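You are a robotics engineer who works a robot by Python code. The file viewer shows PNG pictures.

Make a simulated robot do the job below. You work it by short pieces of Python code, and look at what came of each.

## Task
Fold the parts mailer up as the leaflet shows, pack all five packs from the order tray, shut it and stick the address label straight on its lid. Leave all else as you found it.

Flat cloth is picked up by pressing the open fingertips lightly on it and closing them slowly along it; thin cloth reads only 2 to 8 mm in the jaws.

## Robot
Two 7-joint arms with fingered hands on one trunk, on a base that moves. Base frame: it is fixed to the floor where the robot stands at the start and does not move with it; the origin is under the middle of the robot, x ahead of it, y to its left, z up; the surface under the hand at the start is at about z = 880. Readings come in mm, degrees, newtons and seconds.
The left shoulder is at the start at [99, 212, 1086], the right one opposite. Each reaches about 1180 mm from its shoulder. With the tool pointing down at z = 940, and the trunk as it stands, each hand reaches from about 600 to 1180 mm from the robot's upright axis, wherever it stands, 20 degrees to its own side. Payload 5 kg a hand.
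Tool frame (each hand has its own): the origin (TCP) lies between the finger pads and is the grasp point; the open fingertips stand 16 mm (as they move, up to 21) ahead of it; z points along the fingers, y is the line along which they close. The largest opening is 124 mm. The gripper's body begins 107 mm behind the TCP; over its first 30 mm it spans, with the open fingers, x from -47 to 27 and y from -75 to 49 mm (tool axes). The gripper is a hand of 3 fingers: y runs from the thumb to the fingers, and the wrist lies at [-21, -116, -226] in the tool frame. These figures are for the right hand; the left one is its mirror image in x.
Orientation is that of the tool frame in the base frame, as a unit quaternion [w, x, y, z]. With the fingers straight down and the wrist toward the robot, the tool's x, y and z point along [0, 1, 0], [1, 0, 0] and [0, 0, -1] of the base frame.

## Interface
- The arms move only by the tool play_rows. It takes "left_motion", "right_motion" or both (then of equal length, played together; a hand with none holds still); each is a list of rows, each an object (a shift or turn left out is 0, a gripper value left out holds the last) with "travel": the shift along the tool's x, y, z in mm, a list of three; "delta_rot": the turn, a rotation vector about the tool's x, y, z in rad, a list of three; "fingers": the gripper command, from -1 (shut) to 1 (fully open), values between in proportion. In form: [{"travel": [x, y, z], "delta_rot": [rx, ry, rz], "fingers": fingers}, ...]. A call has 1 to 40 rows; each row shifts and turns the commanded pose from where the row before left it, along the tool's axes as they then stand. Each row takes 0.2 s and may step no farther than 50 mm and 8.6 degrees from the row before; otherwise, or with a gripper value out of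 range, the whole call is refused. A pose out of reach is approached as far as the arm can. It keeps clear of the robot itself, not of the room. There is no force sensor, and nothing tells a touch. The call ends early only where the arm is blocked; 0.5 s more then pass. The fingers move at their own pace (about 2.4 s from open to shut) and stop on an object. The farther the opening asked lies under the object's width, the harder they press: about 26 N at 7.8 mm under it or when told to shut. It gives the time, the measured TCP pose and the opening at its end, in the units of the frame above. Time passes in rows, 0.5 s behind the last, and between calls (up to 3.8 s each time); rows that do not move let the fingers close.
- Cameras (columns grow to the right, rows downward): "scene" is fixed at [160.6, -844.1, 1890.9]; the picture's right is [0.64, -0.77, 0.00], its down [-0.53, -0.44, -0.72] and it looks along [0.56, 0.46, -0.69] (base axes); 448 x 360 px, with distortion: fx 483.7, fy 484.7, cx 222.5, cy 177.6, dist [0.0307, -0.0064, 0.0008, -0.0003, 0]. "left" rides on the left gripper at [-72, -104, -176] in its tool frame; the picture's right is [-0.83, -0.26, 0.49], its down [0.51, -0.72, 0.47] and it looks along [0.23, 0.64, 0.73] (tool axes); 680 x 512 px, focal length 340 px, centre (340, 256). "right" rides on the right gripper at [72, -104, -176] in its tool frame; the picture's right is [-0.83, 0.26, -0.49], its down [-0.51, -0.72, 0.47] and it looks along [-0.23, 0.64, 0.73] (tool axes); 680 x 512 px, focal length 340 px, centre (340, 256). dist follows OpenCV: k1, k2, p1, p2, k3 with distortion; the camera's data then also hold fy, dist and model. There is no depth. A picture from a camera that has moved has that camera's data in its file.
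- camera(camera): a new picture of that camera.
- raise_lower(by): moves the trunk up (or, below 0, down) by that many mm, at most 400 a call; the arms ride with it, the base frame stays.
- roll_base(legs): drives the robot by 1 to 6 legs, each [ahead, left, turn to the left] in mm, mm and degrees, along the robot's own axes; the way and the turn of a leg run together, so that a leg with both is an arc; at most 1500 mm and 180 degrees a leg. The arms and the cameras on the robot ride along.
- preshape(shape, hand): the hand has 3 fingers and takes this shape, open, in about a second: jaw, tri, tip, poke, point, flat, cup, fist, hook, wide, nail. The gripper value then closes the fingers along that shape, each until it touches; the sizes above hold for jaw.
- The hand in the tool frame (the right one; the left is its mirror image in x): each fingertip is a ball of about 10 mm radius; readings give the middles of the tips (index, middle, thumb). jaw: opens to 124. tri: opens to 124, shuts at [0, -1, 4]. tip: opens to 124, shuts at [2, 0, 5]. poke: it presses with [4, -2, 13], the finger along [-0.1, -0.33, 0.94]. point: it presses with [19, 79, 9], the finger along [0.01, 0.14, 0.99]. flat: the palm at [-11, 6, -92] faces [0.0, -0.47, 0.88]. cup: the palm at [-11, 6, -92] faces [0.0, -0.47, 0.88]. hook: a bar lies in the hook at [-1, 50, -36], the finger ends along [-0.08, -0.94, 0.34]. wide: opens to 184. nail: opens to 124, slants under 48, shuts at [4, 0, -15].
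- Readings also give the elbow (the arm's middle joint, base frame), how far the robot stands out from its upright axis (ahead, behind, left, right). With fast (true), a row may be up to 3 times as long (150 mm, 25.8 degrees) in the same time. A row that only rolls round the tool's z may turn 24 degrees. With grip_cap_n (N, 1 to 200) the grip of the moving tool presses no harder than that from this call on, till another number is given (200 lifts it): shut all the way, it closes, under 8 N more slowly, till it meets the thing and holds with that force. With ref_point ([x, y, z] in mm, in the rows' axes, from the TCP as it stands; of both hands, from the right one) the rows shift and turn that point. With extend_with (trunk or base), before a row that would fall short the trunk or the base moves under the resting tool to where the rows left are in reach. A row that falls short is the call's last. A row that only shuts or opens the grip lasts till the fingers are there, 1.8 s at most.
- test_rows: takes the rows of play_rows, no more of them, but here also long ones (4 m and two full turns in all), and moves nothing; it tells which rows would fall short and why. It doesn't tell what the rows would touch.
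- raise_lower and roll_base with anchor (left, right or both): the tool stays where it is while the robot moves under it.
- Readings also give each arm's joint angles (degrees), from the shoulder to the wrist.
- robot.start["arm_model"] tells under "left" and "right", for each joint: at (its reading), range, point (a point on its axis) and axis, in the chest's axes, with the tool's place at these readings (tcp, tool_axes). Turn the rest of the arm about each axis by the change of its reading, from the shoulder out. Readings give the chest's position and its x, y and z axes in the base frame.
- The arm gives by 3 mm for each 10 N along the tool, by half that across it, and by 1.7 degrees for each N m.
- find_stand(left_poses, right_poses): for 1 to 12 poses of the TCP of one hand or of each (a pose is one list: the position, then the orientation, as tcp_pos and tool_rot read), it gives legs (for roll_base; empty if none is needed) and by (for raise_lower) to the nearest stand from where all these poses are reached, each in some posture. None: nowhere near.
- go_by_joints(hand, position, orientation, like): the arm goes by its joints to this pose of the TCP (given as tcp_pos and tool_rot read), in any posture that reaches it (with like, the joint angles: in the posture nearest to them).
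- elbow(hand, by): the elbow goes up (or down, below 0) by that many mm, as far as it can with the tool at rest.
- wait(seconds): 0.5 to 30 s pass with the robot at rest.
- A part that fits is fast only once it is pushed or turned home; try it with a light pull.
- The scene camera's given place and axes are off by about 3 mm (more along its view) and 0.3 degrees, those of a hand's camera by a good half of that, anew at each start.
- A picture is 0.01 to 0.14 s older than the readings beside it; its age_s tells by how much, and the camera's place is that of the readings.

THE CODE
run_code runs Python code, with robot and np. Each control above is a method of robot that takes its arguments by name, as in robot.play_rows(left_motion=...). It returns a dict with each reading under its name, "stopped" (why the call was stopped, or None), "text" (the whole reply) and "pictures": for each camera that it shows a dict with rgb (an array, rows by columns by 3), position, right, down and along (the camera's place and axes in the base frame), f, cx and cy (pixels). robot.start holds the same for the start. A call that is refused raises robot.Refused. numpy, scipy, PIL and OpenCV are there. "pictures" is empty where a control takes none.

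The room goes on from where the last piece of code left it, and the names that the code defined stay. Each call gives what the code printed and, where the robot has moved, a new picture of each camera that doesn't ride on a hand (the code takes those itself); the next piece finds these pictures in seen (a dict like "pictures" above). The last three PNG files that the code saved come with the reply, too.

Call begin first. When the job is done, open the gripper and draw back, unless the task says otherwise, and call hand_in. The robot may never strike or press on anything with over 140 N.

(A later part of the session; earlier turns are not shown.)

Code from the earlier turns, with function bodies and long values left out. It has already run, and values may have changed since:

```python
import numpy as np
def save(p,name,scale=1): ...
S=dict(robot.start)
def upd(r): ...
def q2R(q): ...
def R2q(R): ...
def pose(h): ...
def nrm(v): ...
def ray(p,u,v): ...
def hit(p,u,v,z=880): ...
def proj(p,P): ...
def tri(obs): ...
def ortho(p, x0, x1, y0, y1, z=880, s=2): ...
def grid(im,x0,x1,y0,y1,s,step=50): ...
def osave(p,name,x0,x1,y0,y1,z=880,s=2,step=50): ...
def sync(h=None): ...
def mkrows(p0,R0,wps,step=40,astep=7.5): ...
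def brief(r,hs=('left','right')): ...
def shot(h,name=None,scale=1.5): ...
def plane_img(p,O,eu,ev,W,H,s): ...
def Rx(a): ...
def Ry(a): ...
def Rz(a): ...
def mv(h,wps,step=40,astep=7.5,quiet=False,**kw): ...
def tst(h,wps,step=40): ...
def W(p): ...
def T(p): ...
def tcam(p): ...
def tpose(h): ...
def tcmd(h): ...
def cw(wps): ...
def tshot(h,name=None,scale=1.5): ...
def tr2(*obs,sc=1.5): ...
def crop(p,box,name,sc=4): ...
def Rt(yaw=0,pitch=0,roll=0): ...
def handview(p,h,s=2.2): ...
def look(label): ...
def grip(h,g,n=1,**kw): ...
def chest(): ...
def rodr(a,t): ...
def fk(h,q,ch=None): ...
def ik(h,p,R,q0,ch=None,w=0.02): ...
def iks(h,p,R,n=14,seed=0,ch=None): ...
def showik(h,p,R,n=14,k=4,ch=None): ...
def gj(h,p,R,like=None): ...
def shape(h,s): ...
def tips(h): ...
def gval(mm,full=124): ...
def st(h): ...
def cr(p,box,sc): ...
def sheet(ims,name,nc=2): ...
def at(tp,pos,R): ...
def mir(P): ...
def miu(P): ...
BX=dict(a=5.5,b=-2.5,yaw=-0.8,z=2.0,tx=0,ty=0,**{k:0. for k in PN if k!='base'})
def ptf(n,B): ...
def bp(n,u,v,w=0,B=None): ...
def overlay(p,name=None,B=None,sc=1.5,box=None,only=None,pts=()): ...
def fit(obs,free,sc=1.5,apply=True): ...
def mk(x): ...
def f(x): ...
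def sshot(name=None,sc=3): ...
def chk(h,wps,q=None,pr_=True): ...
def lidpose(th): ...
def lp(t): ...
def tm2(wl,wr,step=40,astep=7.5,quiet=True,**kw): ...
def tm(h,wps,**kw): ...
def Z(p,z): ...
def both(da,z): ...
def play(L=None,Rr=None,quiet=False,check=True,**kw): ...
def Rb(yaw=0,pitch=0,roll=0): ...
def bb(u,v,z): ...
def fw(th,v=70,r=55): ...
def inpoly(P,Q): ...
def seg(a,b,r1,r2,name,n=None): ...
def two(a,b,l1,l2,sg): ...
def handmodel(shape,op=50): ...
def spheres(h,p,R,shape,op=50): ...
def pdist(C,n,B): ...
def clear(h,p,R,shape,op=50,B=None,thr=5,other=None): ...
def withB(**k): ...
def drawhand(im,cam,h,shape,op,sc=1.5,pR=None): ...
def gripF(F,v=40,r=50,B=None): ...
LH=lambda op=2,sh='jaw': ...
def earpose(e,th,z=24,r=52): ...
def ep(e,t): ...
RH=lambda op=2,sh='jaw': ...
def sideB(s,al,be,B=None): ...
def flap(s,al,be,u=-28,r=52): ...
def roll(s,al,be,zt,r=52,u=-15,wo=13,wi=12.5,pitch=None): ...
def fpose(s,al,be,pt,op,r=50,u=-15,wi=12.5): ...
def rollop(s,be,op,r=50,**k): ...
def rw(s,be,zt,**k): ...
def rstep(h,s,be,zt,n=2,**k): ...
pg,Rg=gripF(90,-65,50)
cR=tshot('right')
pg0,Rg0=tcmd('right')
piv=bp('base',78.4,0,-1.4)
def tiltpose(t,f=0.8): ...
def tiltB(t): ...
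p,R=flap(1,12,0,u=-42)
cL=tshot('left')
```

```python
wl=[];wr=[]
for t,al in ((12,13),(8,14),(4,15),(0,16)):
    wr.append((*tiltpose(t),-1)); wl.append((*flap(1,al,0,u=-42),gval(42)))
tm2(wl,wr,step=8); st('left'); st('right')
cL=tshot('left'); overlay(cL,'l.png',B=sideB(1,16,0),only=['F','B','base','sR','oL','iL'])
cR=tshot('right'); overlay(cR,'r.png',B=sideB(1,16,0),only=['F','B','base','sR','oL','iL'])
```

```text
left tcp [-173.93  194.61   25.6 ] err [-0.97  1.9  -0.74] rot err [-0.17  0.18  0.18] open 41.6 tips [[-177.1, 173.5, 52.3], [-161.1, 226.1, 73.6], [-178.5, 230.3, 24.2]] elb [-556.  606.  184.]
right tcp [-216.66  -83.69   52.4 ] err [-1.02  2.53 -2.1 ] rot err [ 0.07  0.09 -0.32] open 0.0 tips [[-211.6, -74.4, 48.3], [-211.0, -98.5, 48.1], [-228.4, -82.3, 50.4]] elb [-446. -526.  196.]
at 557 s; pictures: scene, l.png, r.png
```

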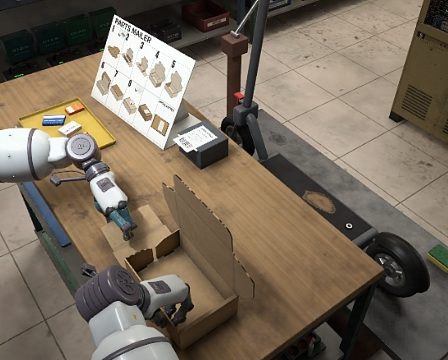

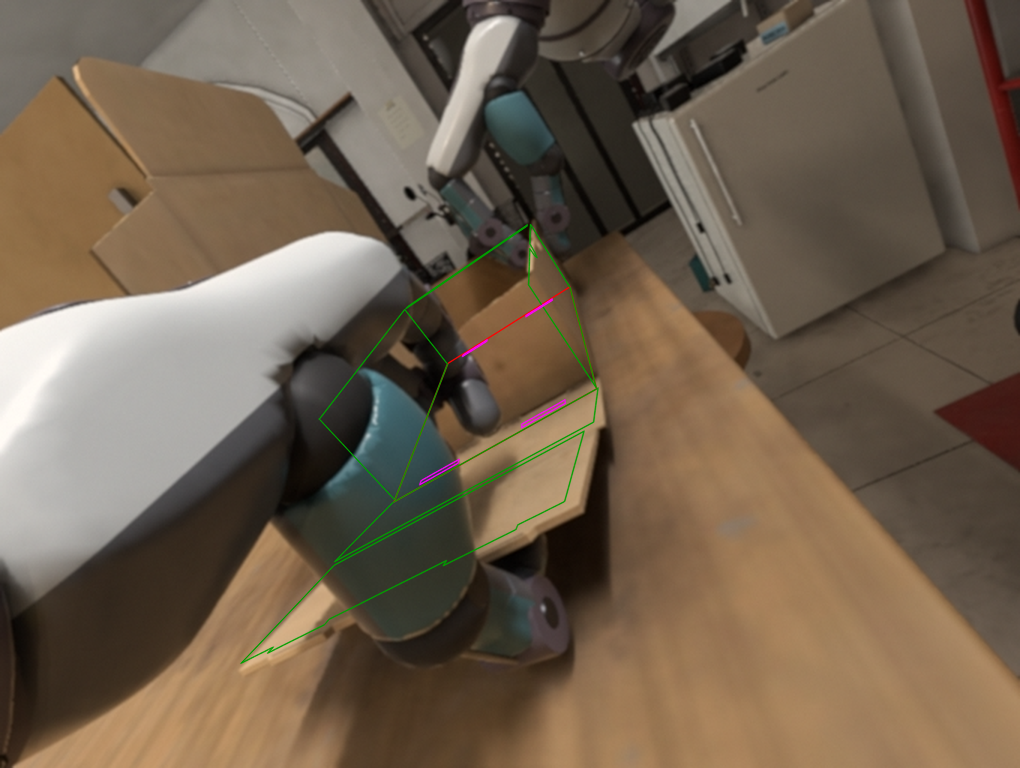

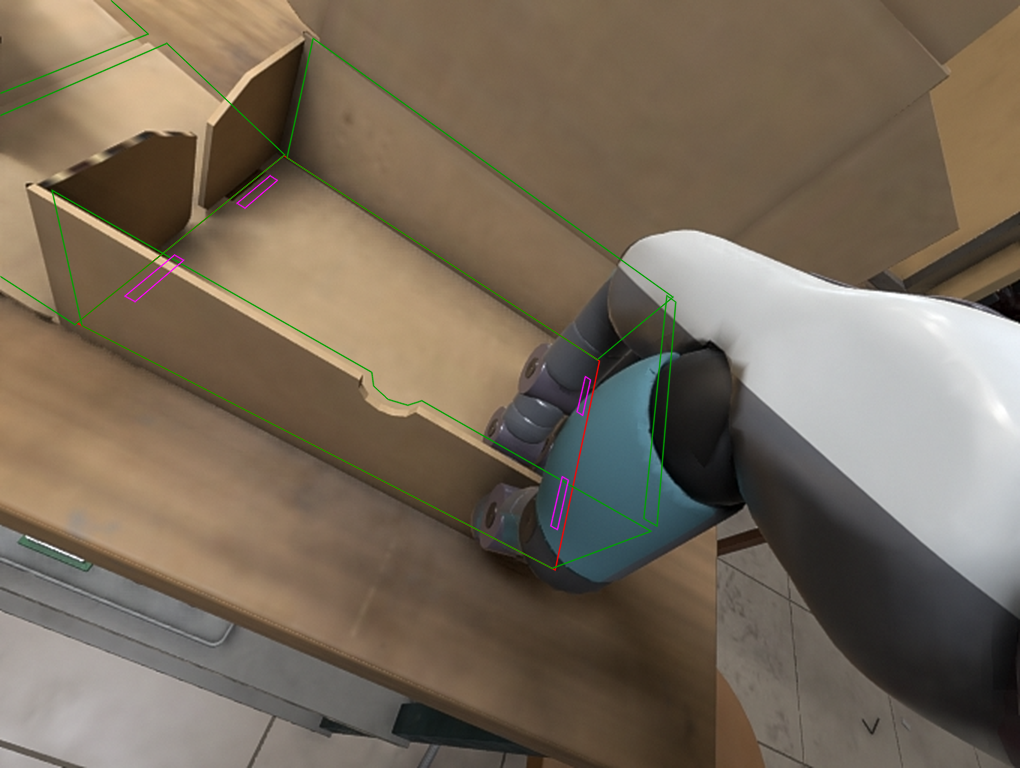

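```python
p,R=tcmd('right'); tm('right',[(p+[0,1,-8],R,-1,3)],step=5); st('right')
cL=tshot('left'); overlay(cL,'l.png',B=sideB(1,16,0),only=['F','B','base','sR','oL','iL'])
cR=tshot('right'); overlay(cR,'r.png',B=sideB(1,16,0),only=['F','B','base','sR','oL','iL'])
for v in (-65,-45,-30):
    pg,Rg=gripF(90,v,50); o=('right',pg,Rg,'jaw',2)
    print('v',v)
    for al,be in ((76,11),(90,40)):
        p,R=flap(1,al,be); print(' ',al,be,clear('left',p,R,'nail',42,B=sideB(1,al,be),other=o,thr=10))
    for be,zt in ((90,46),(120,46),(145,40),(166,31)):
        p,R,op=rw(1,be,zt); print(' ',be,clear('left',p,R,'jaw',op,B=sideB(1,90,be),other=o,thr=10))
```

```text
right tcp [-214.85  -84.39   50.8 ] err [0.79 0.83 4.3 ] rot err [ 0.09 -0.07 -0.23] open 0.0 tips [[-209.8, -77.1, 46.4], [-209.2, -99.2, 46.5], [-226.5, -84.8, 48.1]] elb [-447. -523.  194.]
v -65
  76 11 t3-iL:9 tT-iL:1
  90 40 t3-iL:10 tT-iL:0
  90 tT-eFL:5 t3-oL:7 tT-oL:1 i3-iL:9 iT-iL:-1 m3-iL:9 mT-iL:-1
  120 t3-eFL:9 tT-eFL:5 t3-oL:5 tT-oL:1 i3-iL:8 iT-iL:-1 m3-iL:8 mT-iL:-1
  145 t3-eFL:7 tT-eFL:5 t2-oL:8 t3-oL:3 tT-oL:1 i3-iL:7 iT-iL:-1 m3-iL:7 mT-iL:-1
  166 t3-eFL:7 tT-eFL:5 t2-oL:7 t3-oL:3 tT-oL:1 i3-iL:6 iT-iL:-1 m3-iL:6 mT-iL:-1
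v -45
  76 11 t3-iL:9 tT-iL:1
  90 40 t3-iL:10 tT-iL:0 i1-OTHER:-6 i2-OTHER:-6 i3-OTHER:10
  90 tT-eFL:5 t3-oL:7 tT-oL:1 i3-iL:9 iT-iL:-1 m3-iL:9 mT-iL:-1
  120 t3-eFL:9 tT-eFL:5 t3-oL:5 tT-oL:1 i3-iL:8 iT-iL:-1 m3-iL:8 mT-iL:-1
  145 t3-eFL:7 tT-eFL:5 t2-oL:8 t3-oL:3 tT-oL:1 i3-iL:7 iT-iL:-1 m3-iL:7 mT-iL:-1
  166 t3-eFL:7 tT-eFL:5 t2-oL:7 t3-oL:3 tT-oL:1 i3-iL:6 iT-iL:-1 m3-iL:6 mT-iL:-1
v -30
  76 11 t3-iL:9 tT-iL:1
  90 40 t3-iL:10 tT-iL:0 i1-OTHER:-17 i2-OTHER:-17 i3-OTHER:-4
  90 tT-eFL:5 t3-oL:7 tT-oL:1 i3-iL:9 iT-iL:-1 m3-iL:9 mT-iL:-1
  120 t3-eFL:9 tT-eFL:5 t3-oL:5 tT-oL:1 i3-iL:8 iT-iL:-1 m3-iL:8 mT-iL:-1
  145 t3-eFL:7 tT-eFL:5 t2-oL:8 t3-oL:3 tT-oL:1 i3-iL:7 iT-iL:-1 m3-iL:7 mT-iL:-1
  166 t3-eFL:7 tT-eFL:5 t2-oL:7 t3-oL:3 tT-oL:1 i3-iL:6 iT-iL:-1 m3-iL:6 mT-iL:-1
at 558 s; pictures: scene, l.png, r.png
```

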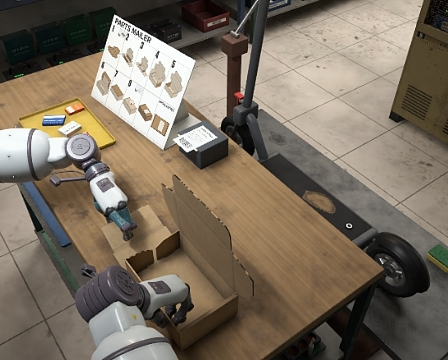

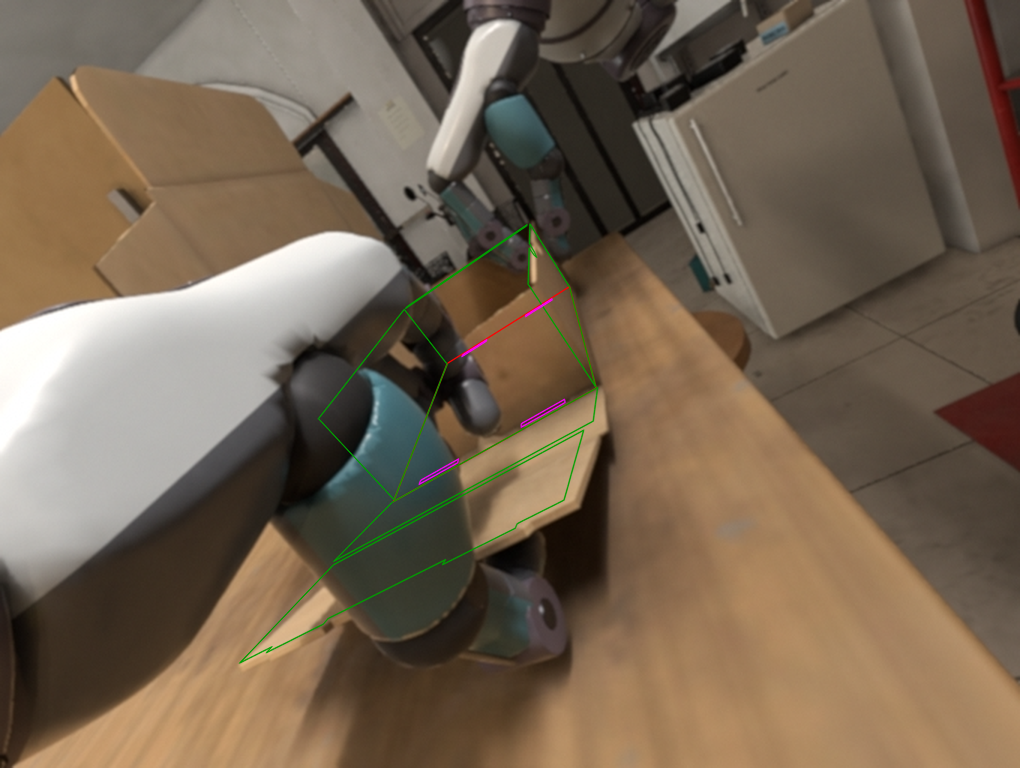

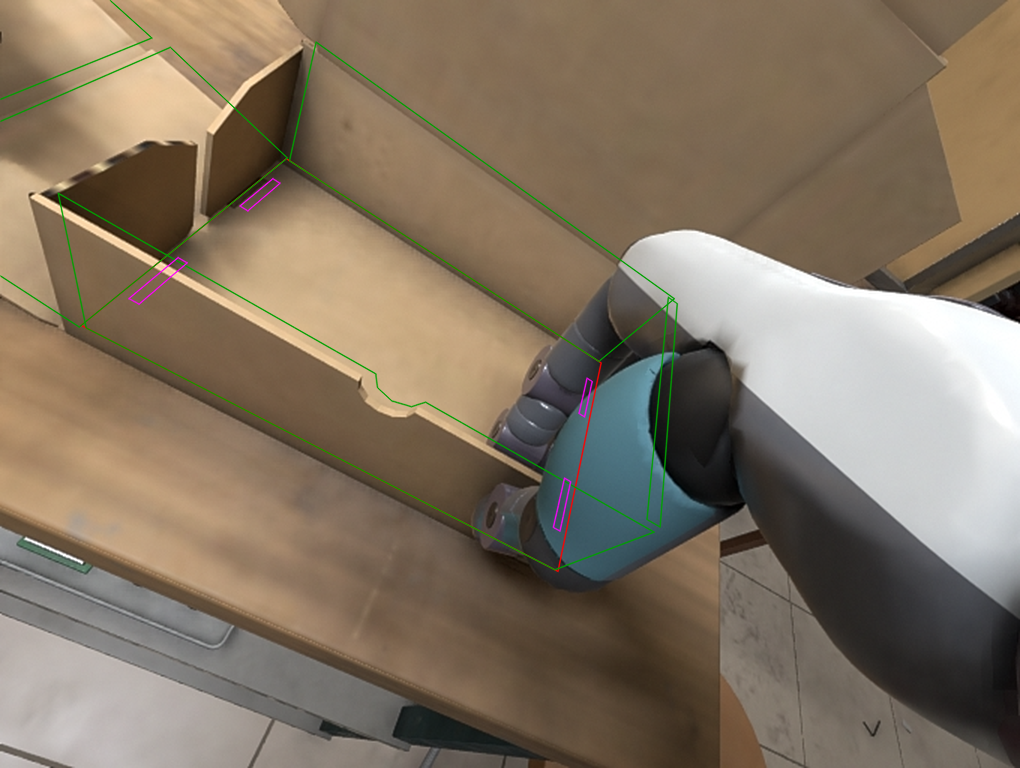

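```python
BX.update(oL=15)
fit([(cR,'F',-150,117,36,194),(cR,'F',-77,117,68,326),(cR,'B',150.5,117,304,44),(cR,'F',-150,10,360,378),(cR,'F',-150,-10,414,410),
     (cL,'iL',-71,270.5,580,505),(cL,'oL',-78,193,606,430)],['a','b','yaw','oL'])
BX.update(oL=0)
tm('left',[(*flap(1,a,a*.15,u=u),gval(42)) for a,u in ((20,-40),(26,-37),(32,-34),(38,-31),(45,-28))],step=12); st('left'); st('right')
cR=tshot('right'); overlay(cR,'r.png',B=sideB(1,45,7),only=['F','B','base','sR','oL','iL'])
cL=tshot('left'); overlay(cL,'l.png',B=sideB(1,45,7),only=['F','B','base','sR','oL','iL'])
```

```text
{'a': -141.8, 'b': -18.6, 'yaw': -0.4, 'oL': 15.0} res [[-2.0, -0.0], [1.0, 4.0], [2.0, -3.0], [1.0, 1.0], [-2.0, -2.0], [-0.0, 3.0], [-3.0, -8.0]]
left tcp [-164.44  165.3    85.4 ] err [-1.23  1.28 -0.87] rot err [-0.19 -0.2   0.09] open 42.0 tips [[-167.8, 140.0, 108.1], [-151.5, 188.1, 138.1], [-168.2, 201.5, 90.7]] elb [-511.  596.  223.]
right tcp [-214.46  -84.3    50.8 ] err [1.18 0.92 4.3 ] rot err [ 0.09 -0.07 -0.23] open 0.0 tips [[-209.4, -77.0, 46.4], [-208.8, -99.1, 46.5], [-226.2, -84.7, 48.1]] elb [-444. -524.  189.]
at 560 s; pictures: scene, r.png, l.png
```

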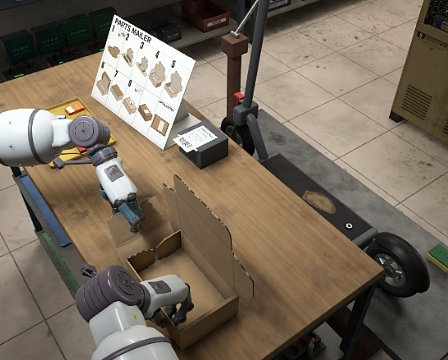

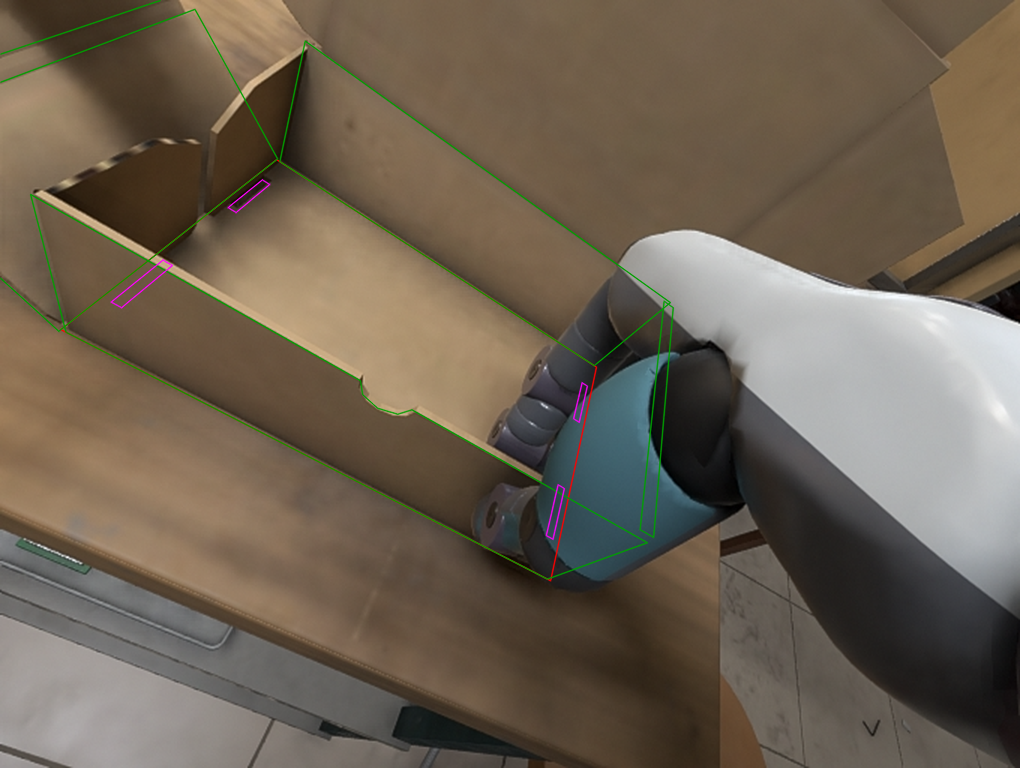

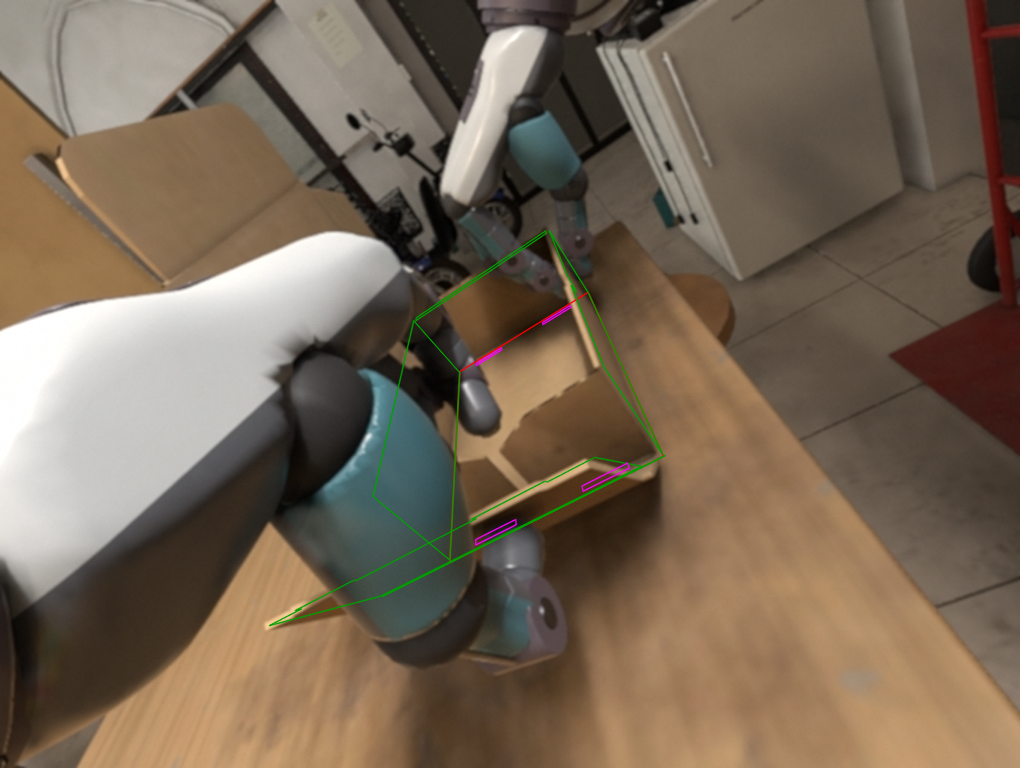

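```python
tm('left',[(*flap(1,a,a*.15),gval(42)) for a in (52,58,64,70,76)],step=12); st('left'); st('right')
cR=tshot('right'); overlay(cR,'r.png',B=sideB(1,76,11),only=['F','B','base','sR','oL','iL','wL'])
cL=tshot('left'); overlay(cL,'l.png',B=sideB(1,76,11),only=['F','B','base','sR','oL','iL'])
cS=sshot(); overlay(cS,'s.png',B=sideB(1,76,11),sc=6,box=(100,160,270,330),only=['iL','oL','F','B'])
```

```text
left tcp [-163.94  102.33  119.9 ] err [-0.24  1.95 -0.04] rot err [0.08 0.03 0.18] open 41.9 tips [[-167.0, 73.4, 137.9], [-150.5, 115.6, 175.7], [-167.7, 137.0, 131.5]] elb [-457.  556.  247.]
right tcp [-214.53  -84.01   51.6 ] err [1.11 1.21 5.1 ] rot err [-0.   -0.   -0.32] open 0.0 tips [[-208.5, -73.0, 47.9], [-209.5, -99.7, 47.3], [-226.7, -83.0, 48.6]] elb [-449. -521.  192.]
at 563 s; pictures: scene, r.png, l.png, s.png
```

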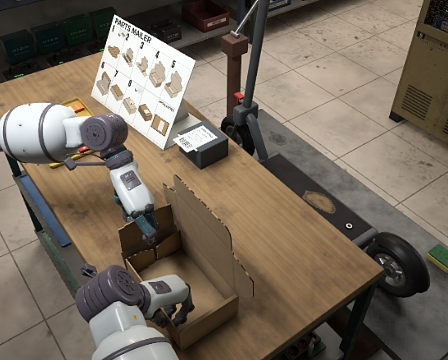

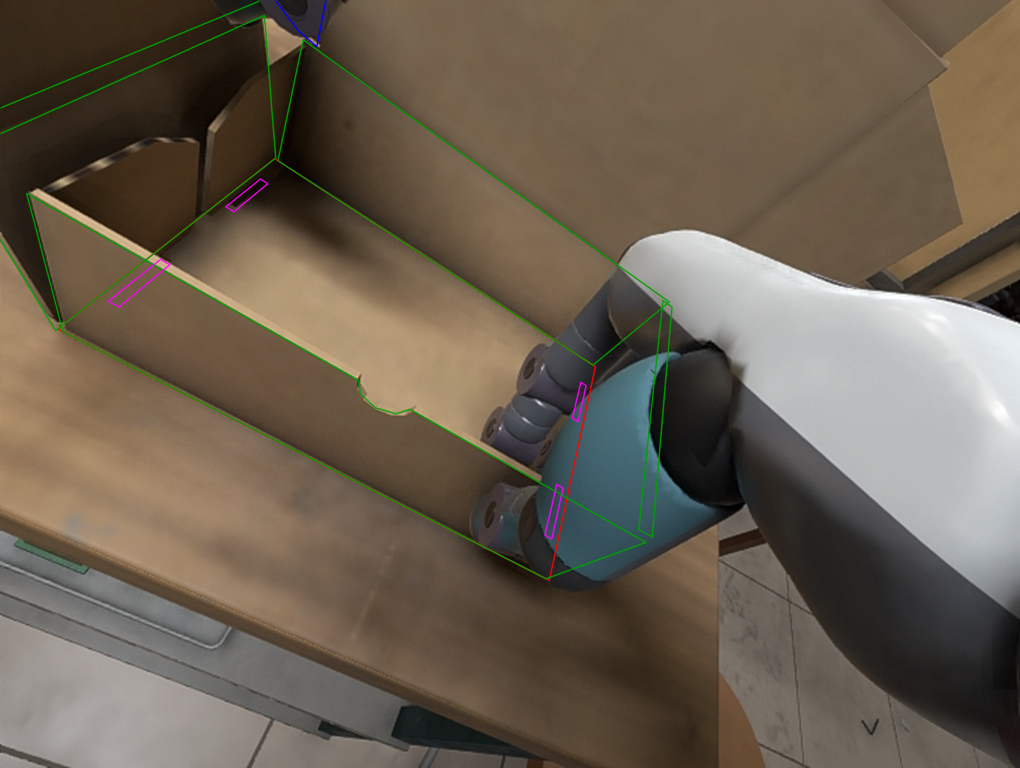

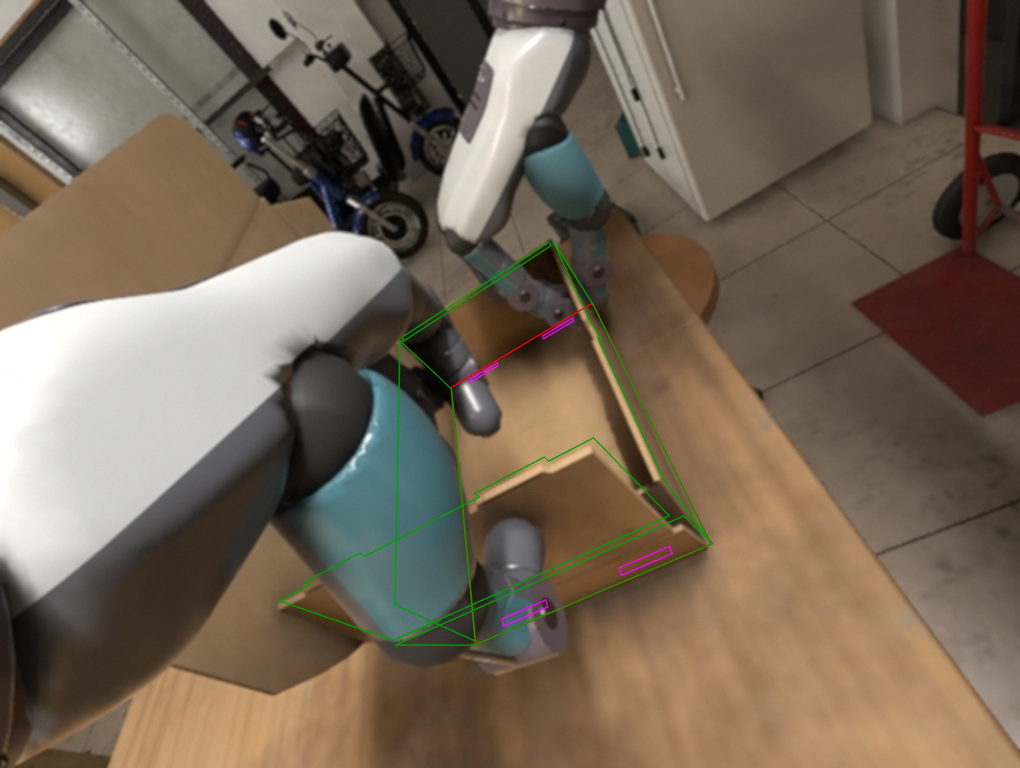

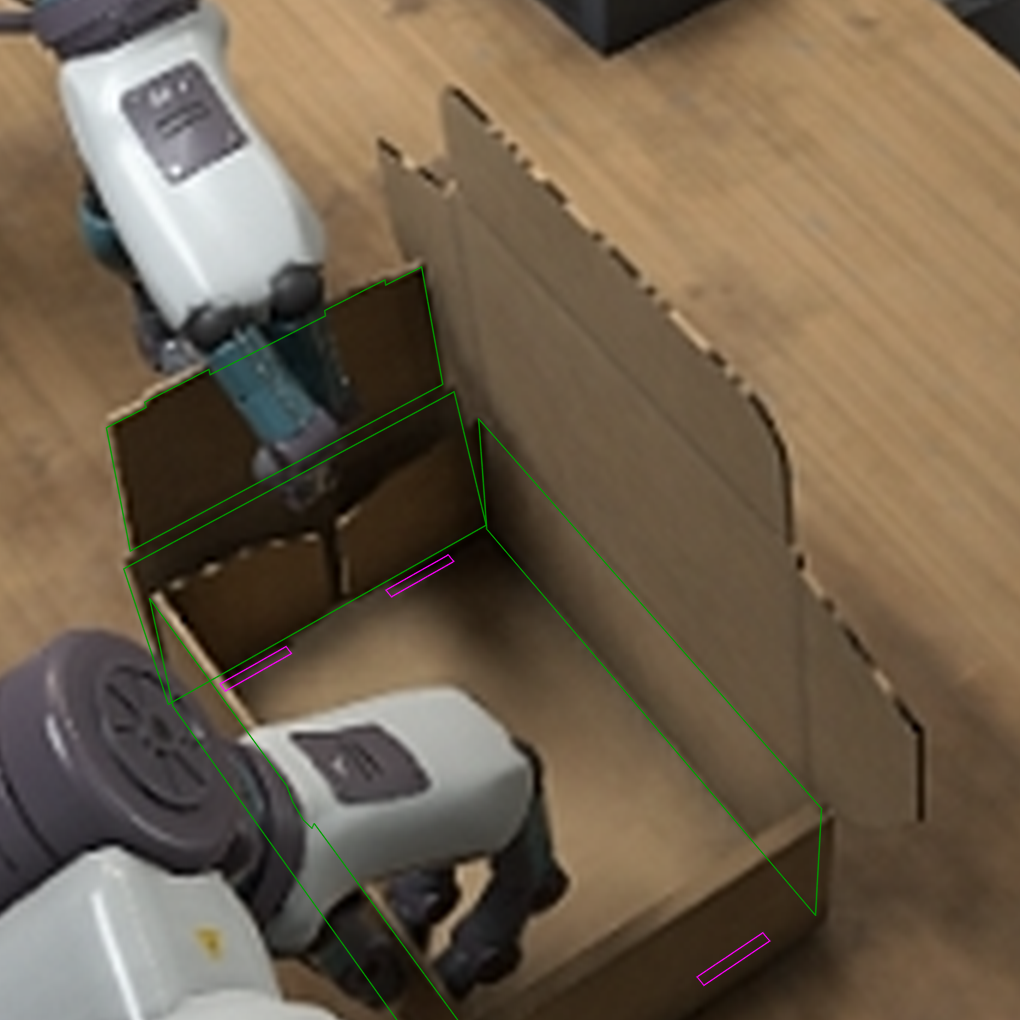

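```python
tm('left',[(*flap(1,a,b),gval(42)) for a,b in ((79,14),(82,18),(85,24),(88,32),(90,40))],step=10); st('left'); st('right')
cR=tshot('right'); overlay(cR,'r.png',B=sideB(1,90,40),only=['F','B','base','sR','oL','iL'])
tm('left',[(*flap(1,a,b),gval(42)) for a,b in ((86,32),(80,26),(72,22),(62,18),(52,15))],step=15); st('left'); st('right')
cL=tshot('left'); overlay(cL,'l.png',B=sideB(1,52,15),only=['F','B','base','sR','oL','iL'])
cS=sshot(); overlay(cS,'s.png',B=sideB(1,52,15),sc=6,box=(100,160,270,330),only=['iL','oL','F','B'])
```

```text
left tcp [-163.59   44.36  114.8 ] err [0.59 1.86 1.43] rot err [ 0.16 -0.33  0.22] open 42.0 tips [[-166.7, 13.0, 128.0], [-150.3, 48.7, 172.0], [-166.8, 75.7, 130.5]] elb [-407.  509.  261.]
right tcp [-214.63  -84.03   51.5 ] err [1.01 1.19 5.  ] rot err [-0.   -0.   -0.32] open 0.0 tips [[-208.6, -73.0, 47.8], [-209.6, -99.7, 47.2], [-226.8, -83.0, 48.5]] elb [-450. -524.  192.]
left tcp [-164.32  146.53  101.8 ] err [-0.97 -0.02  1.37] rot err [0.25 0.04 0.01] open 42.0 tips [[-167.5, 119.5, 122.4], [-151.0, 165.0, 156.1], [-167.4, 180.8, 109.1]] elb [-492.  586.  233.]
right tcp [-214.41  -82.33   51.2 ] err [1.23 2.88 4.7 ] rot err [ 0.09 -0.07 -0.16] open 0.0 tips [[-209.9, -76.6, 47.6], [-209.3, -98.0, 46.9], [-225.7, -82.4, 47.8]] elb [-448. -527.  194.]
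at 568 s; pictures: scene, r.png, l.png, s.png
```

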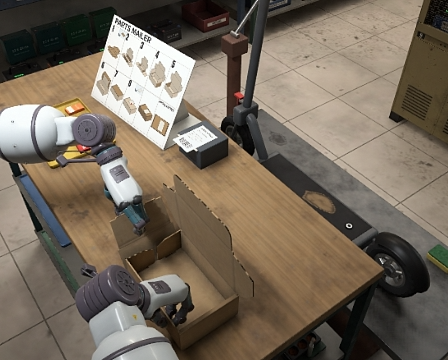

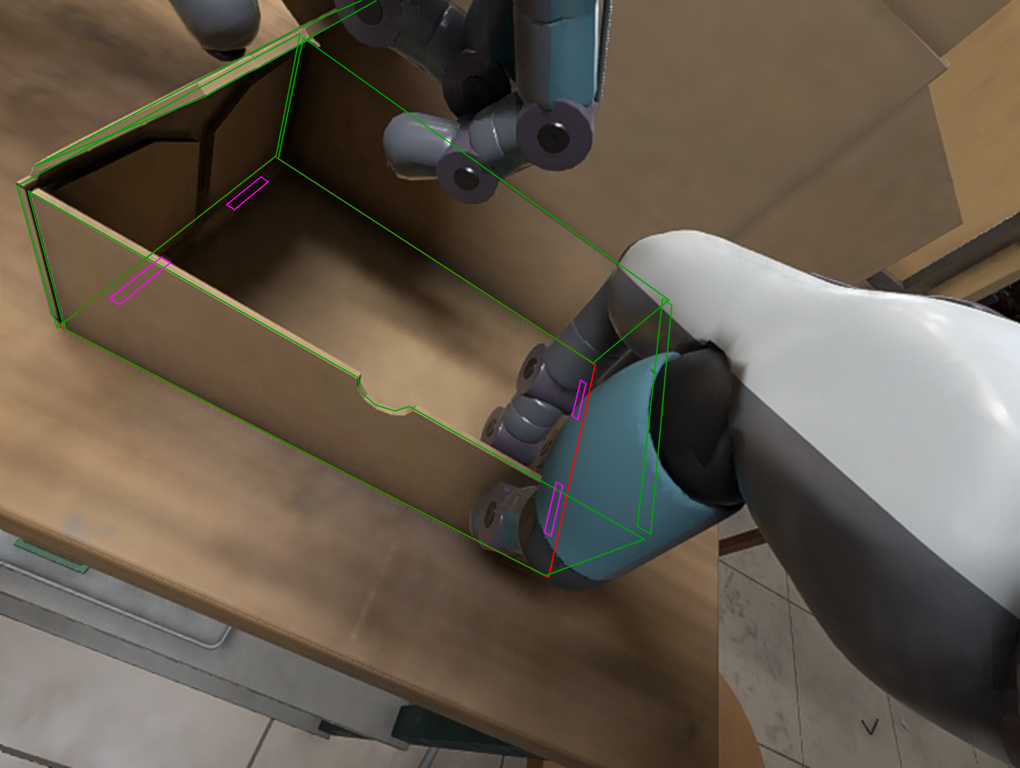

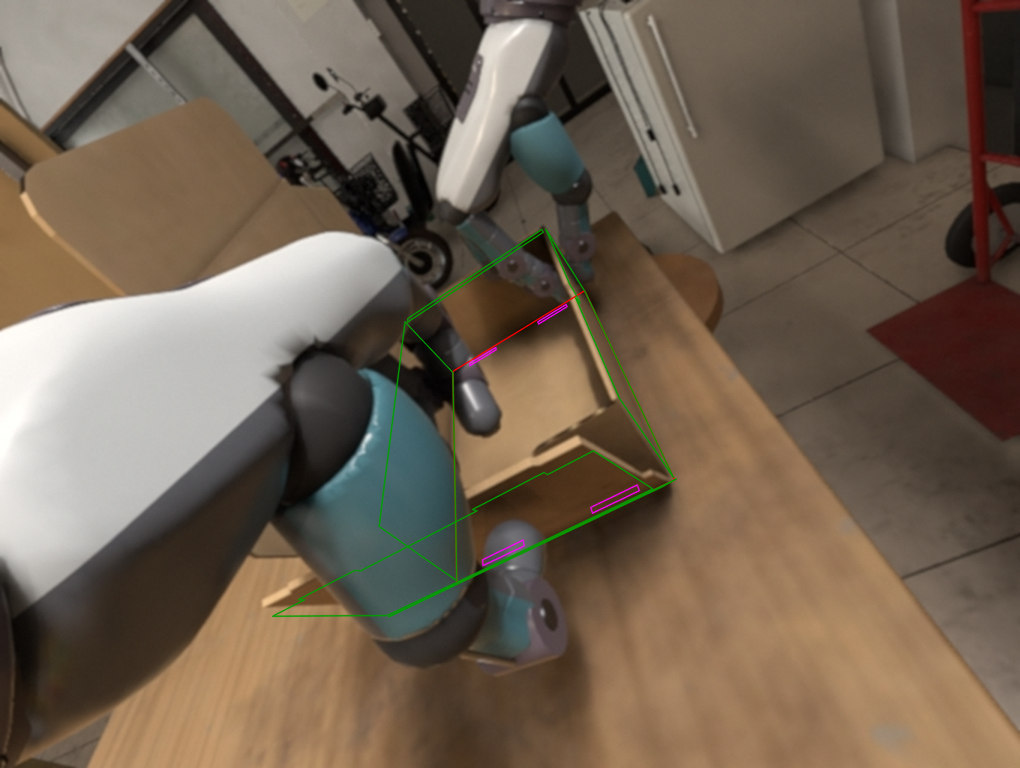

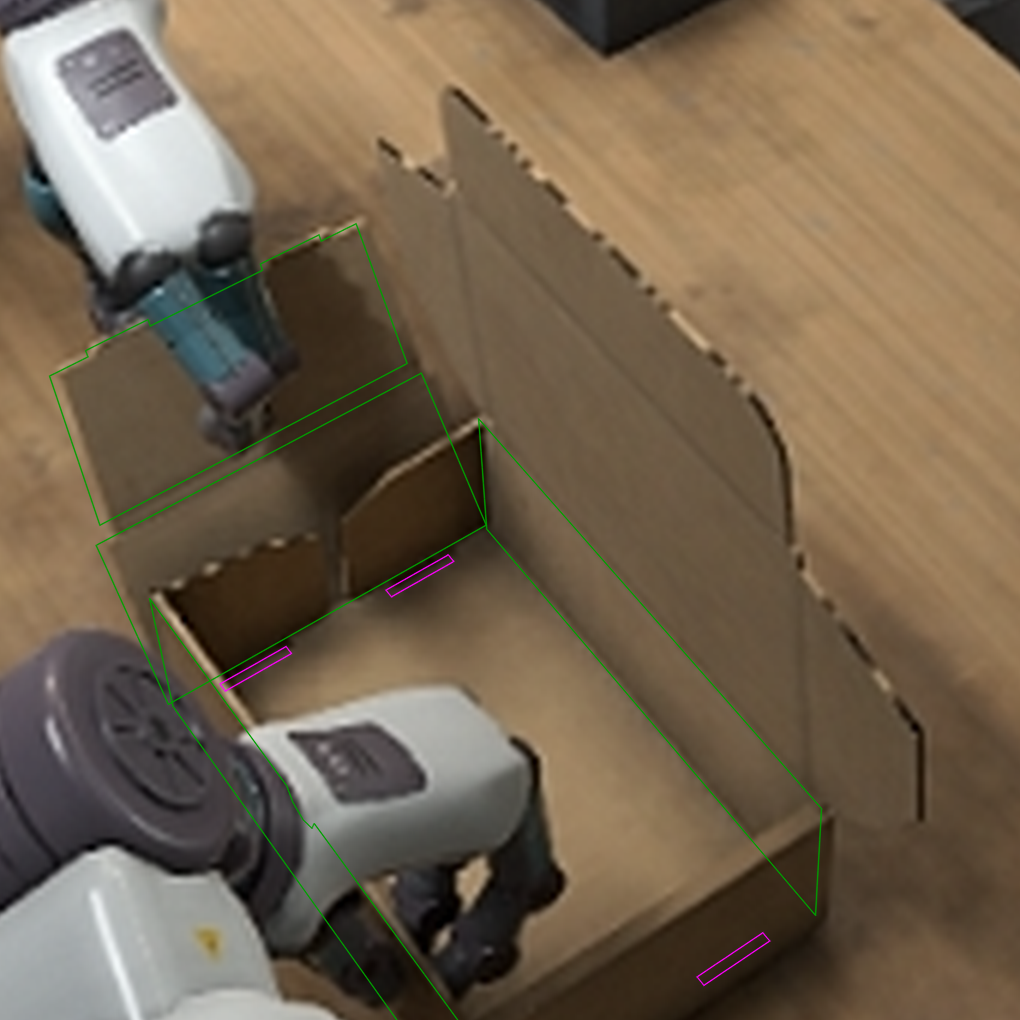

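```python
B=sideB(1,54,17)
p,R=tcmd('left'); d=np.array([0,np.cos(np.radians(68)),np.sin(np.radians(68))])
for k in (20,40,60,70): print(k,clear('left',p+d*k,R,'nail',42,B=B,thr=5))
pf,Rf=fpose(1,54,19,52,62)
print(pf, clear('left',pf,Rf,'jaw',62,B=B,thr=6))
p1=p+d*65+[0,25,0]; p2=pf+[0,75,45]
for t in np.linspace(0,1,4): print(t,clear('left',p1+(p2-p1)*t,R if t<.5 else Rf,'jaw',124,B=B,thr=8))
print(clear('left',p2,Rf,'jaw',124,B=B,thr=25), tst('left',cw([(p+d*65,R),(p1,R),(p2,Rf),(pf,Rf)])))
```

```text
20 
40 
60 
70 
[-155.3   202.21   82.65] i2-iL:3 i3-iL:0 iT-iL:-3 m2-iL:3 m3-iL:0 mT-iL:-3
0.0 
0.3333333333333333 
0.6666666666666666 
1.0 
every row is in reach
left fingertips at the last pose, as now bent (base frame): [[635.0, -143.0, 996.0], [665.0, -93.0, 995.0], [646.0, -104.0, 948.0]]
 {'stopped': None, 'text': 'every row is in reach\nleft fingertips at the last pose, as now bent (base frame): [[635.0, -143.0, 996.0], [665.0, -93.0, 995.0], [646.0, -104.0, 948.0]]', 'every row is in reach': '', 'left fingertips at the last pose, as now bent (base frame)': [[635.0, -143.0, 996.0], [665.0, -93.0, 995.0], [646.0, -104.0, 948.0]], 'pictures': {}}
at 568 s; pictures: scene
```

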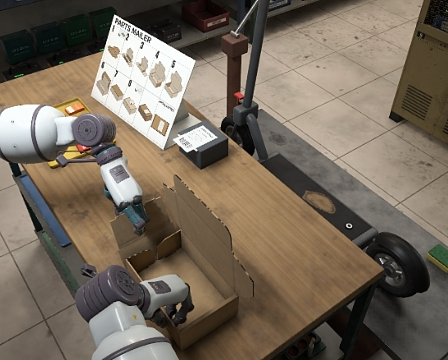

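```python
tm('left',[(p+d*65,R,gval(42)),(p1,R,gval(42)),(p2,Rf,gval(42))],step=25)
shape('left','jaw'); grip('left',gval(62),2); st('left'); print(np.round(S['left_joint angles']))
tm('left',[(pf+[0,25,0],Rf,gval(62)),(pf+[0,4,0],Rf,gval(62))],step=20); st('left')
cL=tshot('left'); overlay(cL,'l.png',B=B,only=['F','B','base','sR','oL','iL'])
for al,be in ((60,22),(68,26),(75,31),(82,38),(87,45)):
    p,R=fpose(1,al,be,52,62); print(al,be,np.round(p),clear('left',p,R,'jaw',62,B=sideB(1,al,be),thr=3))
for be in (55,65,75,90):
    (p,R,op,pt,B_),z=rollop(1,be,61); print(be,np.round(p),round(op),round(pt),z,clear('left',p,R,'jaw',op,B=B_,thr=3,other=RH()))
```

```text
left tcp [-154.73  277.24  127.4 ] err [ 0.57  0.03 -0.25] rot err [0.05 0.09 0.24] open 61.9 tips [[-162.5, 247.8, 157.2], [-139.5, 248.4, 156.3], [-154.3, 300.1, 92.1]] elb [-567.  604.  165.]
[ 69.  58. -40.  84. 154. -76. -86.]
left tcp [-154.55  206.48   83.7 ] err [0.75 0.27 1.05] rot err [0.04 0.14 0.35] open 61.9 tips [[-162.2, 177.1, 113.5], [-138.1, 177.1, 112.6], [-154.2, 229.3, 48.4]] elb [-563.  557.   93.]
60 22 [-155.  188.   91.] iT-iL:-1 mT-iL:-1
68 26 [-156.  167.   99.] iT-iL:-1 mT-iL:-1
75 31 [-156.  146.  102.] iT-iL:-0 mT-iL:-0
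82 38 [-156.  124.  102.] iT-iL:-0 mT-iL:-0
87 45 [-156.  106.   98.] iT-iL:-0 mT-iL:-0
55 [-156.   91.   90.] 61 52 54.0 tT-oL:1 iT-iL:-1 mT-iL:-1
65 [-156.   88.   87.] 61 46 53.0 tT-oL:1 iT-iL:-1 mT-iL:-1
75 [-156.   85.   82.] 61 40 51.5 tT-oL:1 iT-iL:-1 mT-iL:-1
90 [-156.   82.   73.] 61 34 45.5 tT-oL:1 iT-iL:-1 mT-iL:-1
at 575 s; pictures: scene, l.png
```

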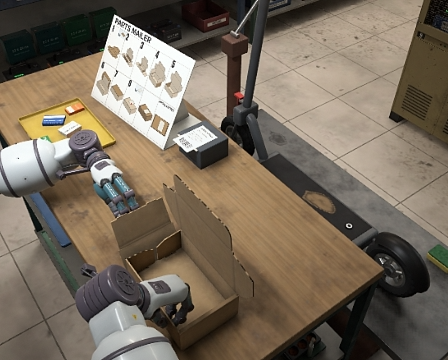

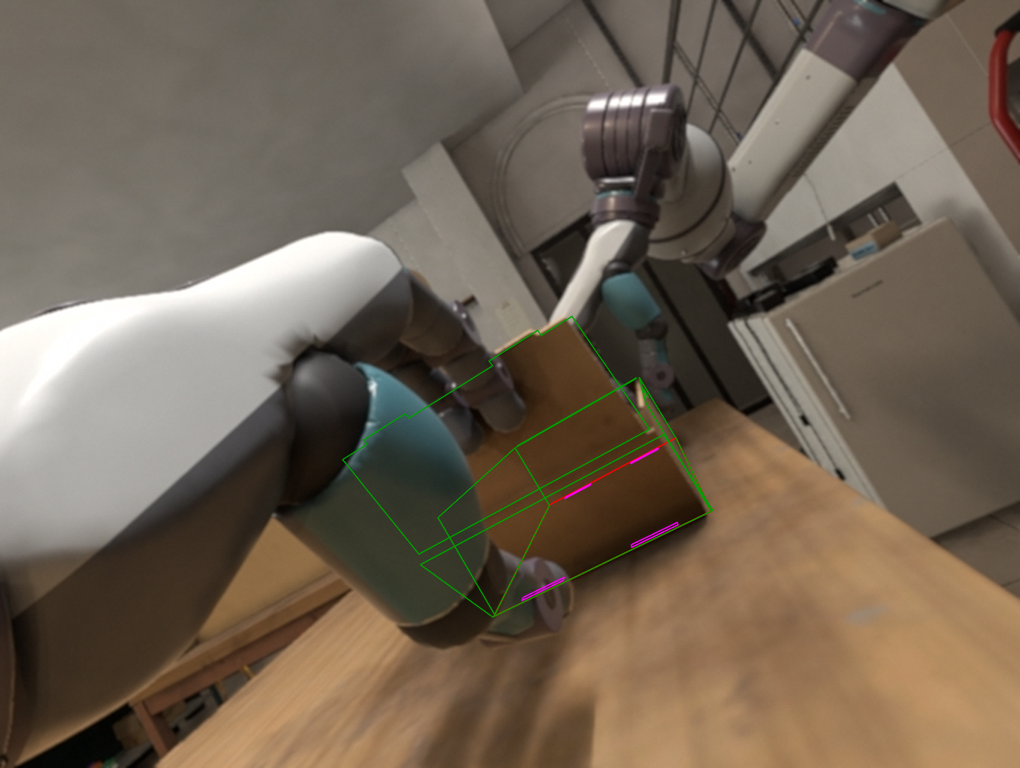

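```python
tm('left',[(*fpose(1,al,be,52,62),gval(62)) for al,be in ((60,22),(68,26),(75,31),(82,38),(87,45))],step=10); st('left'); st('right')
w=[]
for be in (55,65,75,90):
    (p,R,op,pt,B_),z=rollop(1,be,61); w.append((p,R,gval(62)))
tm('left',w,step=8); st('left'); st('right')
cR=tshot('right'); overlay(cR,'r.png',B=sideB(1,90,90),only=['F','B','base','sR','oL','iL'])
cL=tshot('left'); overlay(cL,'l.png',B=sideB(1,90,90),only=['F','B','base','sR','oL','iL'])
```

```text
left tcp [-156.61  108.28   99.7 ] err [-0.64  1.89  1.33] rot err [-0.01  0.13  0.08] open 61.1 tips [[-164.2, 79.6, 128.2], [-140.3, 78.8, 128.6], [-156.2, 131.1, 64.3]] elb [-536.  527.   79.]
right tcp [-214.53  -82.26   51.  ] err [1.11 2.96 4.5 ] rot err [ 0.02 -0.16 -0.32] open 0.0 tips [[-209.8, -75.3, 47.1], [-209.4, -98.9, 46.3], [-226.6, -83.0, 47.3]] elb [-448. -527.  194.]
left tcp [-156.13   83.21   71.7 ] err [ 0.01  1.69 -1.17] rot err [ 0.12 -0.05  0.15] open 62.7 tips [[-165.8, 46.8, 91.0], [-139.6, 45.4, 91.1], [-155.6, 115.8, 45.2]] elb [-503.  535.  120.]
right tcp [-214.6   -81.97   50.7 ] err [1.04 3.25 4.2 ] rot err [ 0.02 -0.16 -0.32] open 0.0 tips [[-209.3, -75.8, 46.5], [-209.4, -98.6, 46.0], [-226.7, -82.7, 47.0]] elb [-448. -527.  194.]
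at 580 s; pictures: scene, r.png, l.png
```

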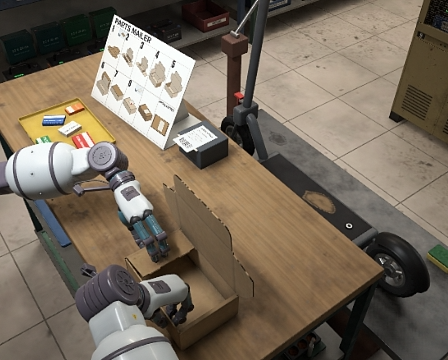

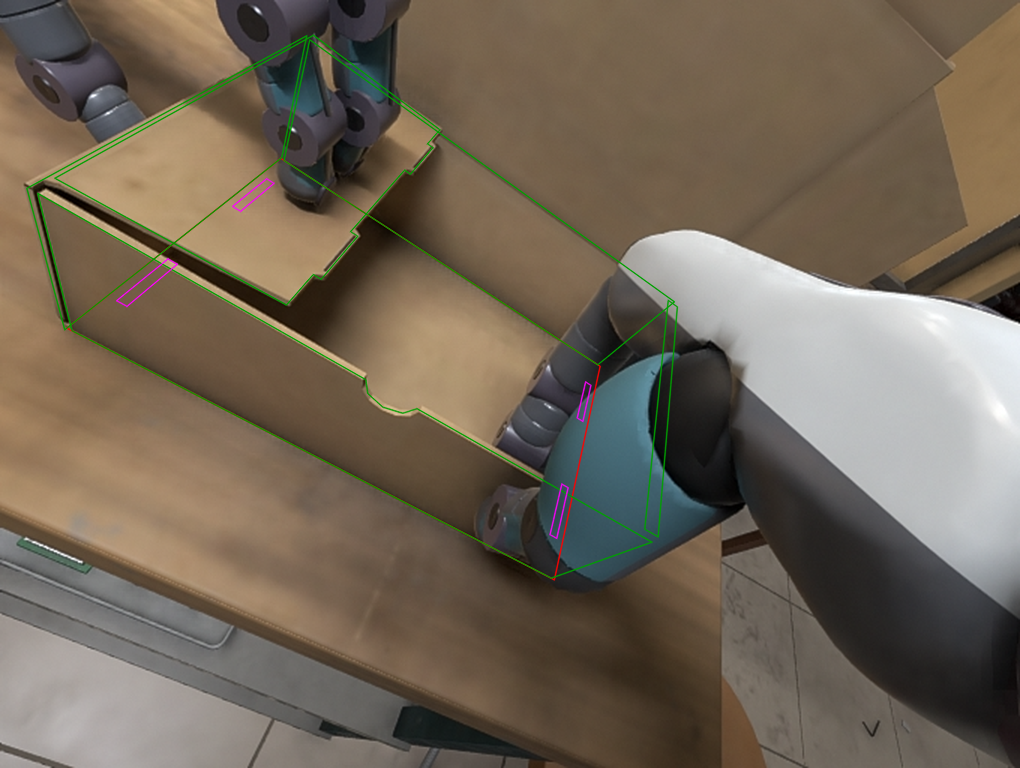

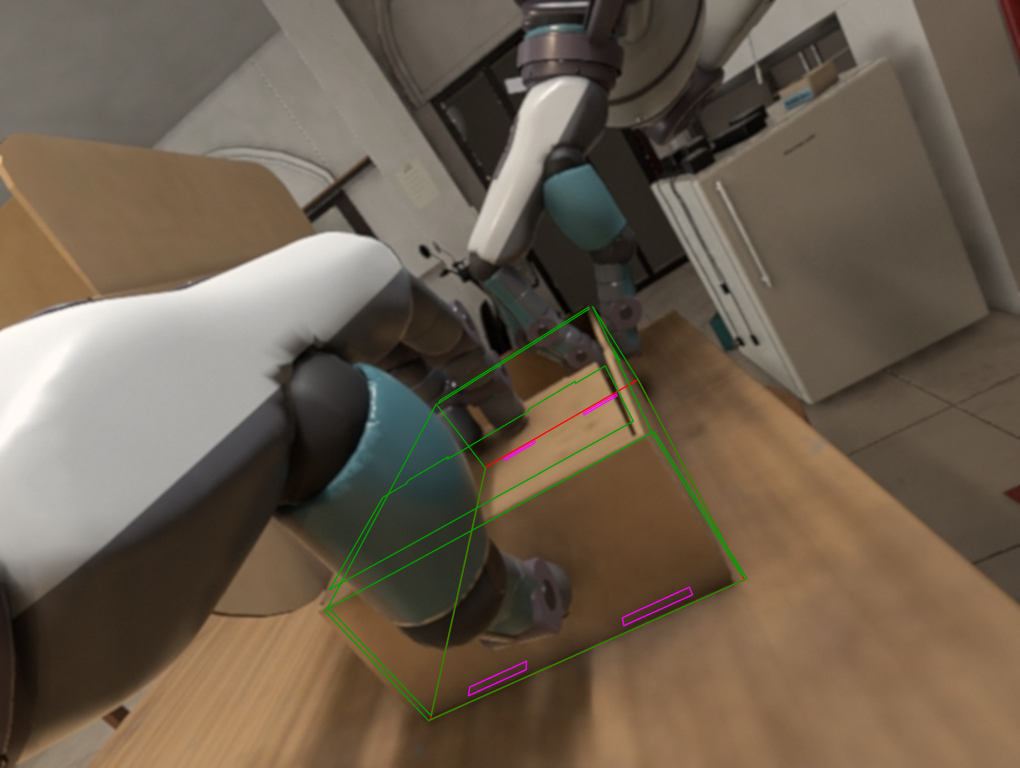

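```python
for be,zt in ((104,46),(120,46)):
    rstep('left',1,be,zt,3); 
st('left'); st('right')
cR=tshot('right'); overlay(cR,'r1.png',B=sideB(1,90,120),only=['F','B','oL','iL'])
for be,zt in ((133,44),(145,40),(156,35)):
    rstep('left',1,be,zt,3); st('left')
st('right')
cR=tshot('right'); overlay(cR,'r.png',B=sideB(1,90,156),only=['F','B','oL','iL'])
```

```text
left tcp [-156.07   82.1    58.9 ] err [ 0.08  2.   -0.66] rot err [-0.08  0.13 -0.09] open 50.4 tips [[-164.7, 47.6, 63.5], [-140.4, 46.4, 63.4], [-155.2, 115.7, 45.4]] elb [-463.  531.  169.]
right tcp [-214.6   -81.97   50.7 ] err [1.04 3.25 4.2 ] rot err [ 0.02 -0.16 -0.32] open 0.0 tips [[-209.3, -75.8, 46.5], [-209.4, -98.6, 46.0], [-226.7, -82.7, 47.0]] elb [-444. -521.  191.]
left tcp [-156.08   83.43   54.6 ] err [0.06 1.72 1.71] rot err [ 0.02 -0.25  0.02] open 45.3 tips [[-164.9, 52.7, 54.4], [-140.1, 49.4, 54.8], [-157.1, 112.1, 48.1]] elb [-448.  523.  182.]
left tcp [-155.47   85.63   48.1 ] err [0.65 1.25 1.94] rot err [-0.05  0.07 -0.08] open 36.5 tips [[-162.6, 58.8, 43.9], [-139.0, 57.4, 45.0], [-154.8, 112.2, 44.1]] elb [-440.  519.  188.]
left tcp [-154.92   90.28   40.4 ] err [1.17 2.55 0.47] rot err [0.3  0.05 0.03] open 28.9 tips [[-164.5, 67.6, 35.9], [-139.1, 67.2, 35.3], [-156.0, 113.3, 37.5]] elb [-436.  519.  194.]
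right tcp [-214.63  -82.28   50.6 ] err [1.01 2.94 4.1 ] rot err [ 0.02 -0.16 -0.32] open 0.0 tips [[-209.4, -76.1, 46.4], [-209.5, -98.9, 45.9], [-226.7, -83.0, 46.9]] elb [-447. -521.  194.]
at 586 s; pictures: scene, r1.png, r.png
```

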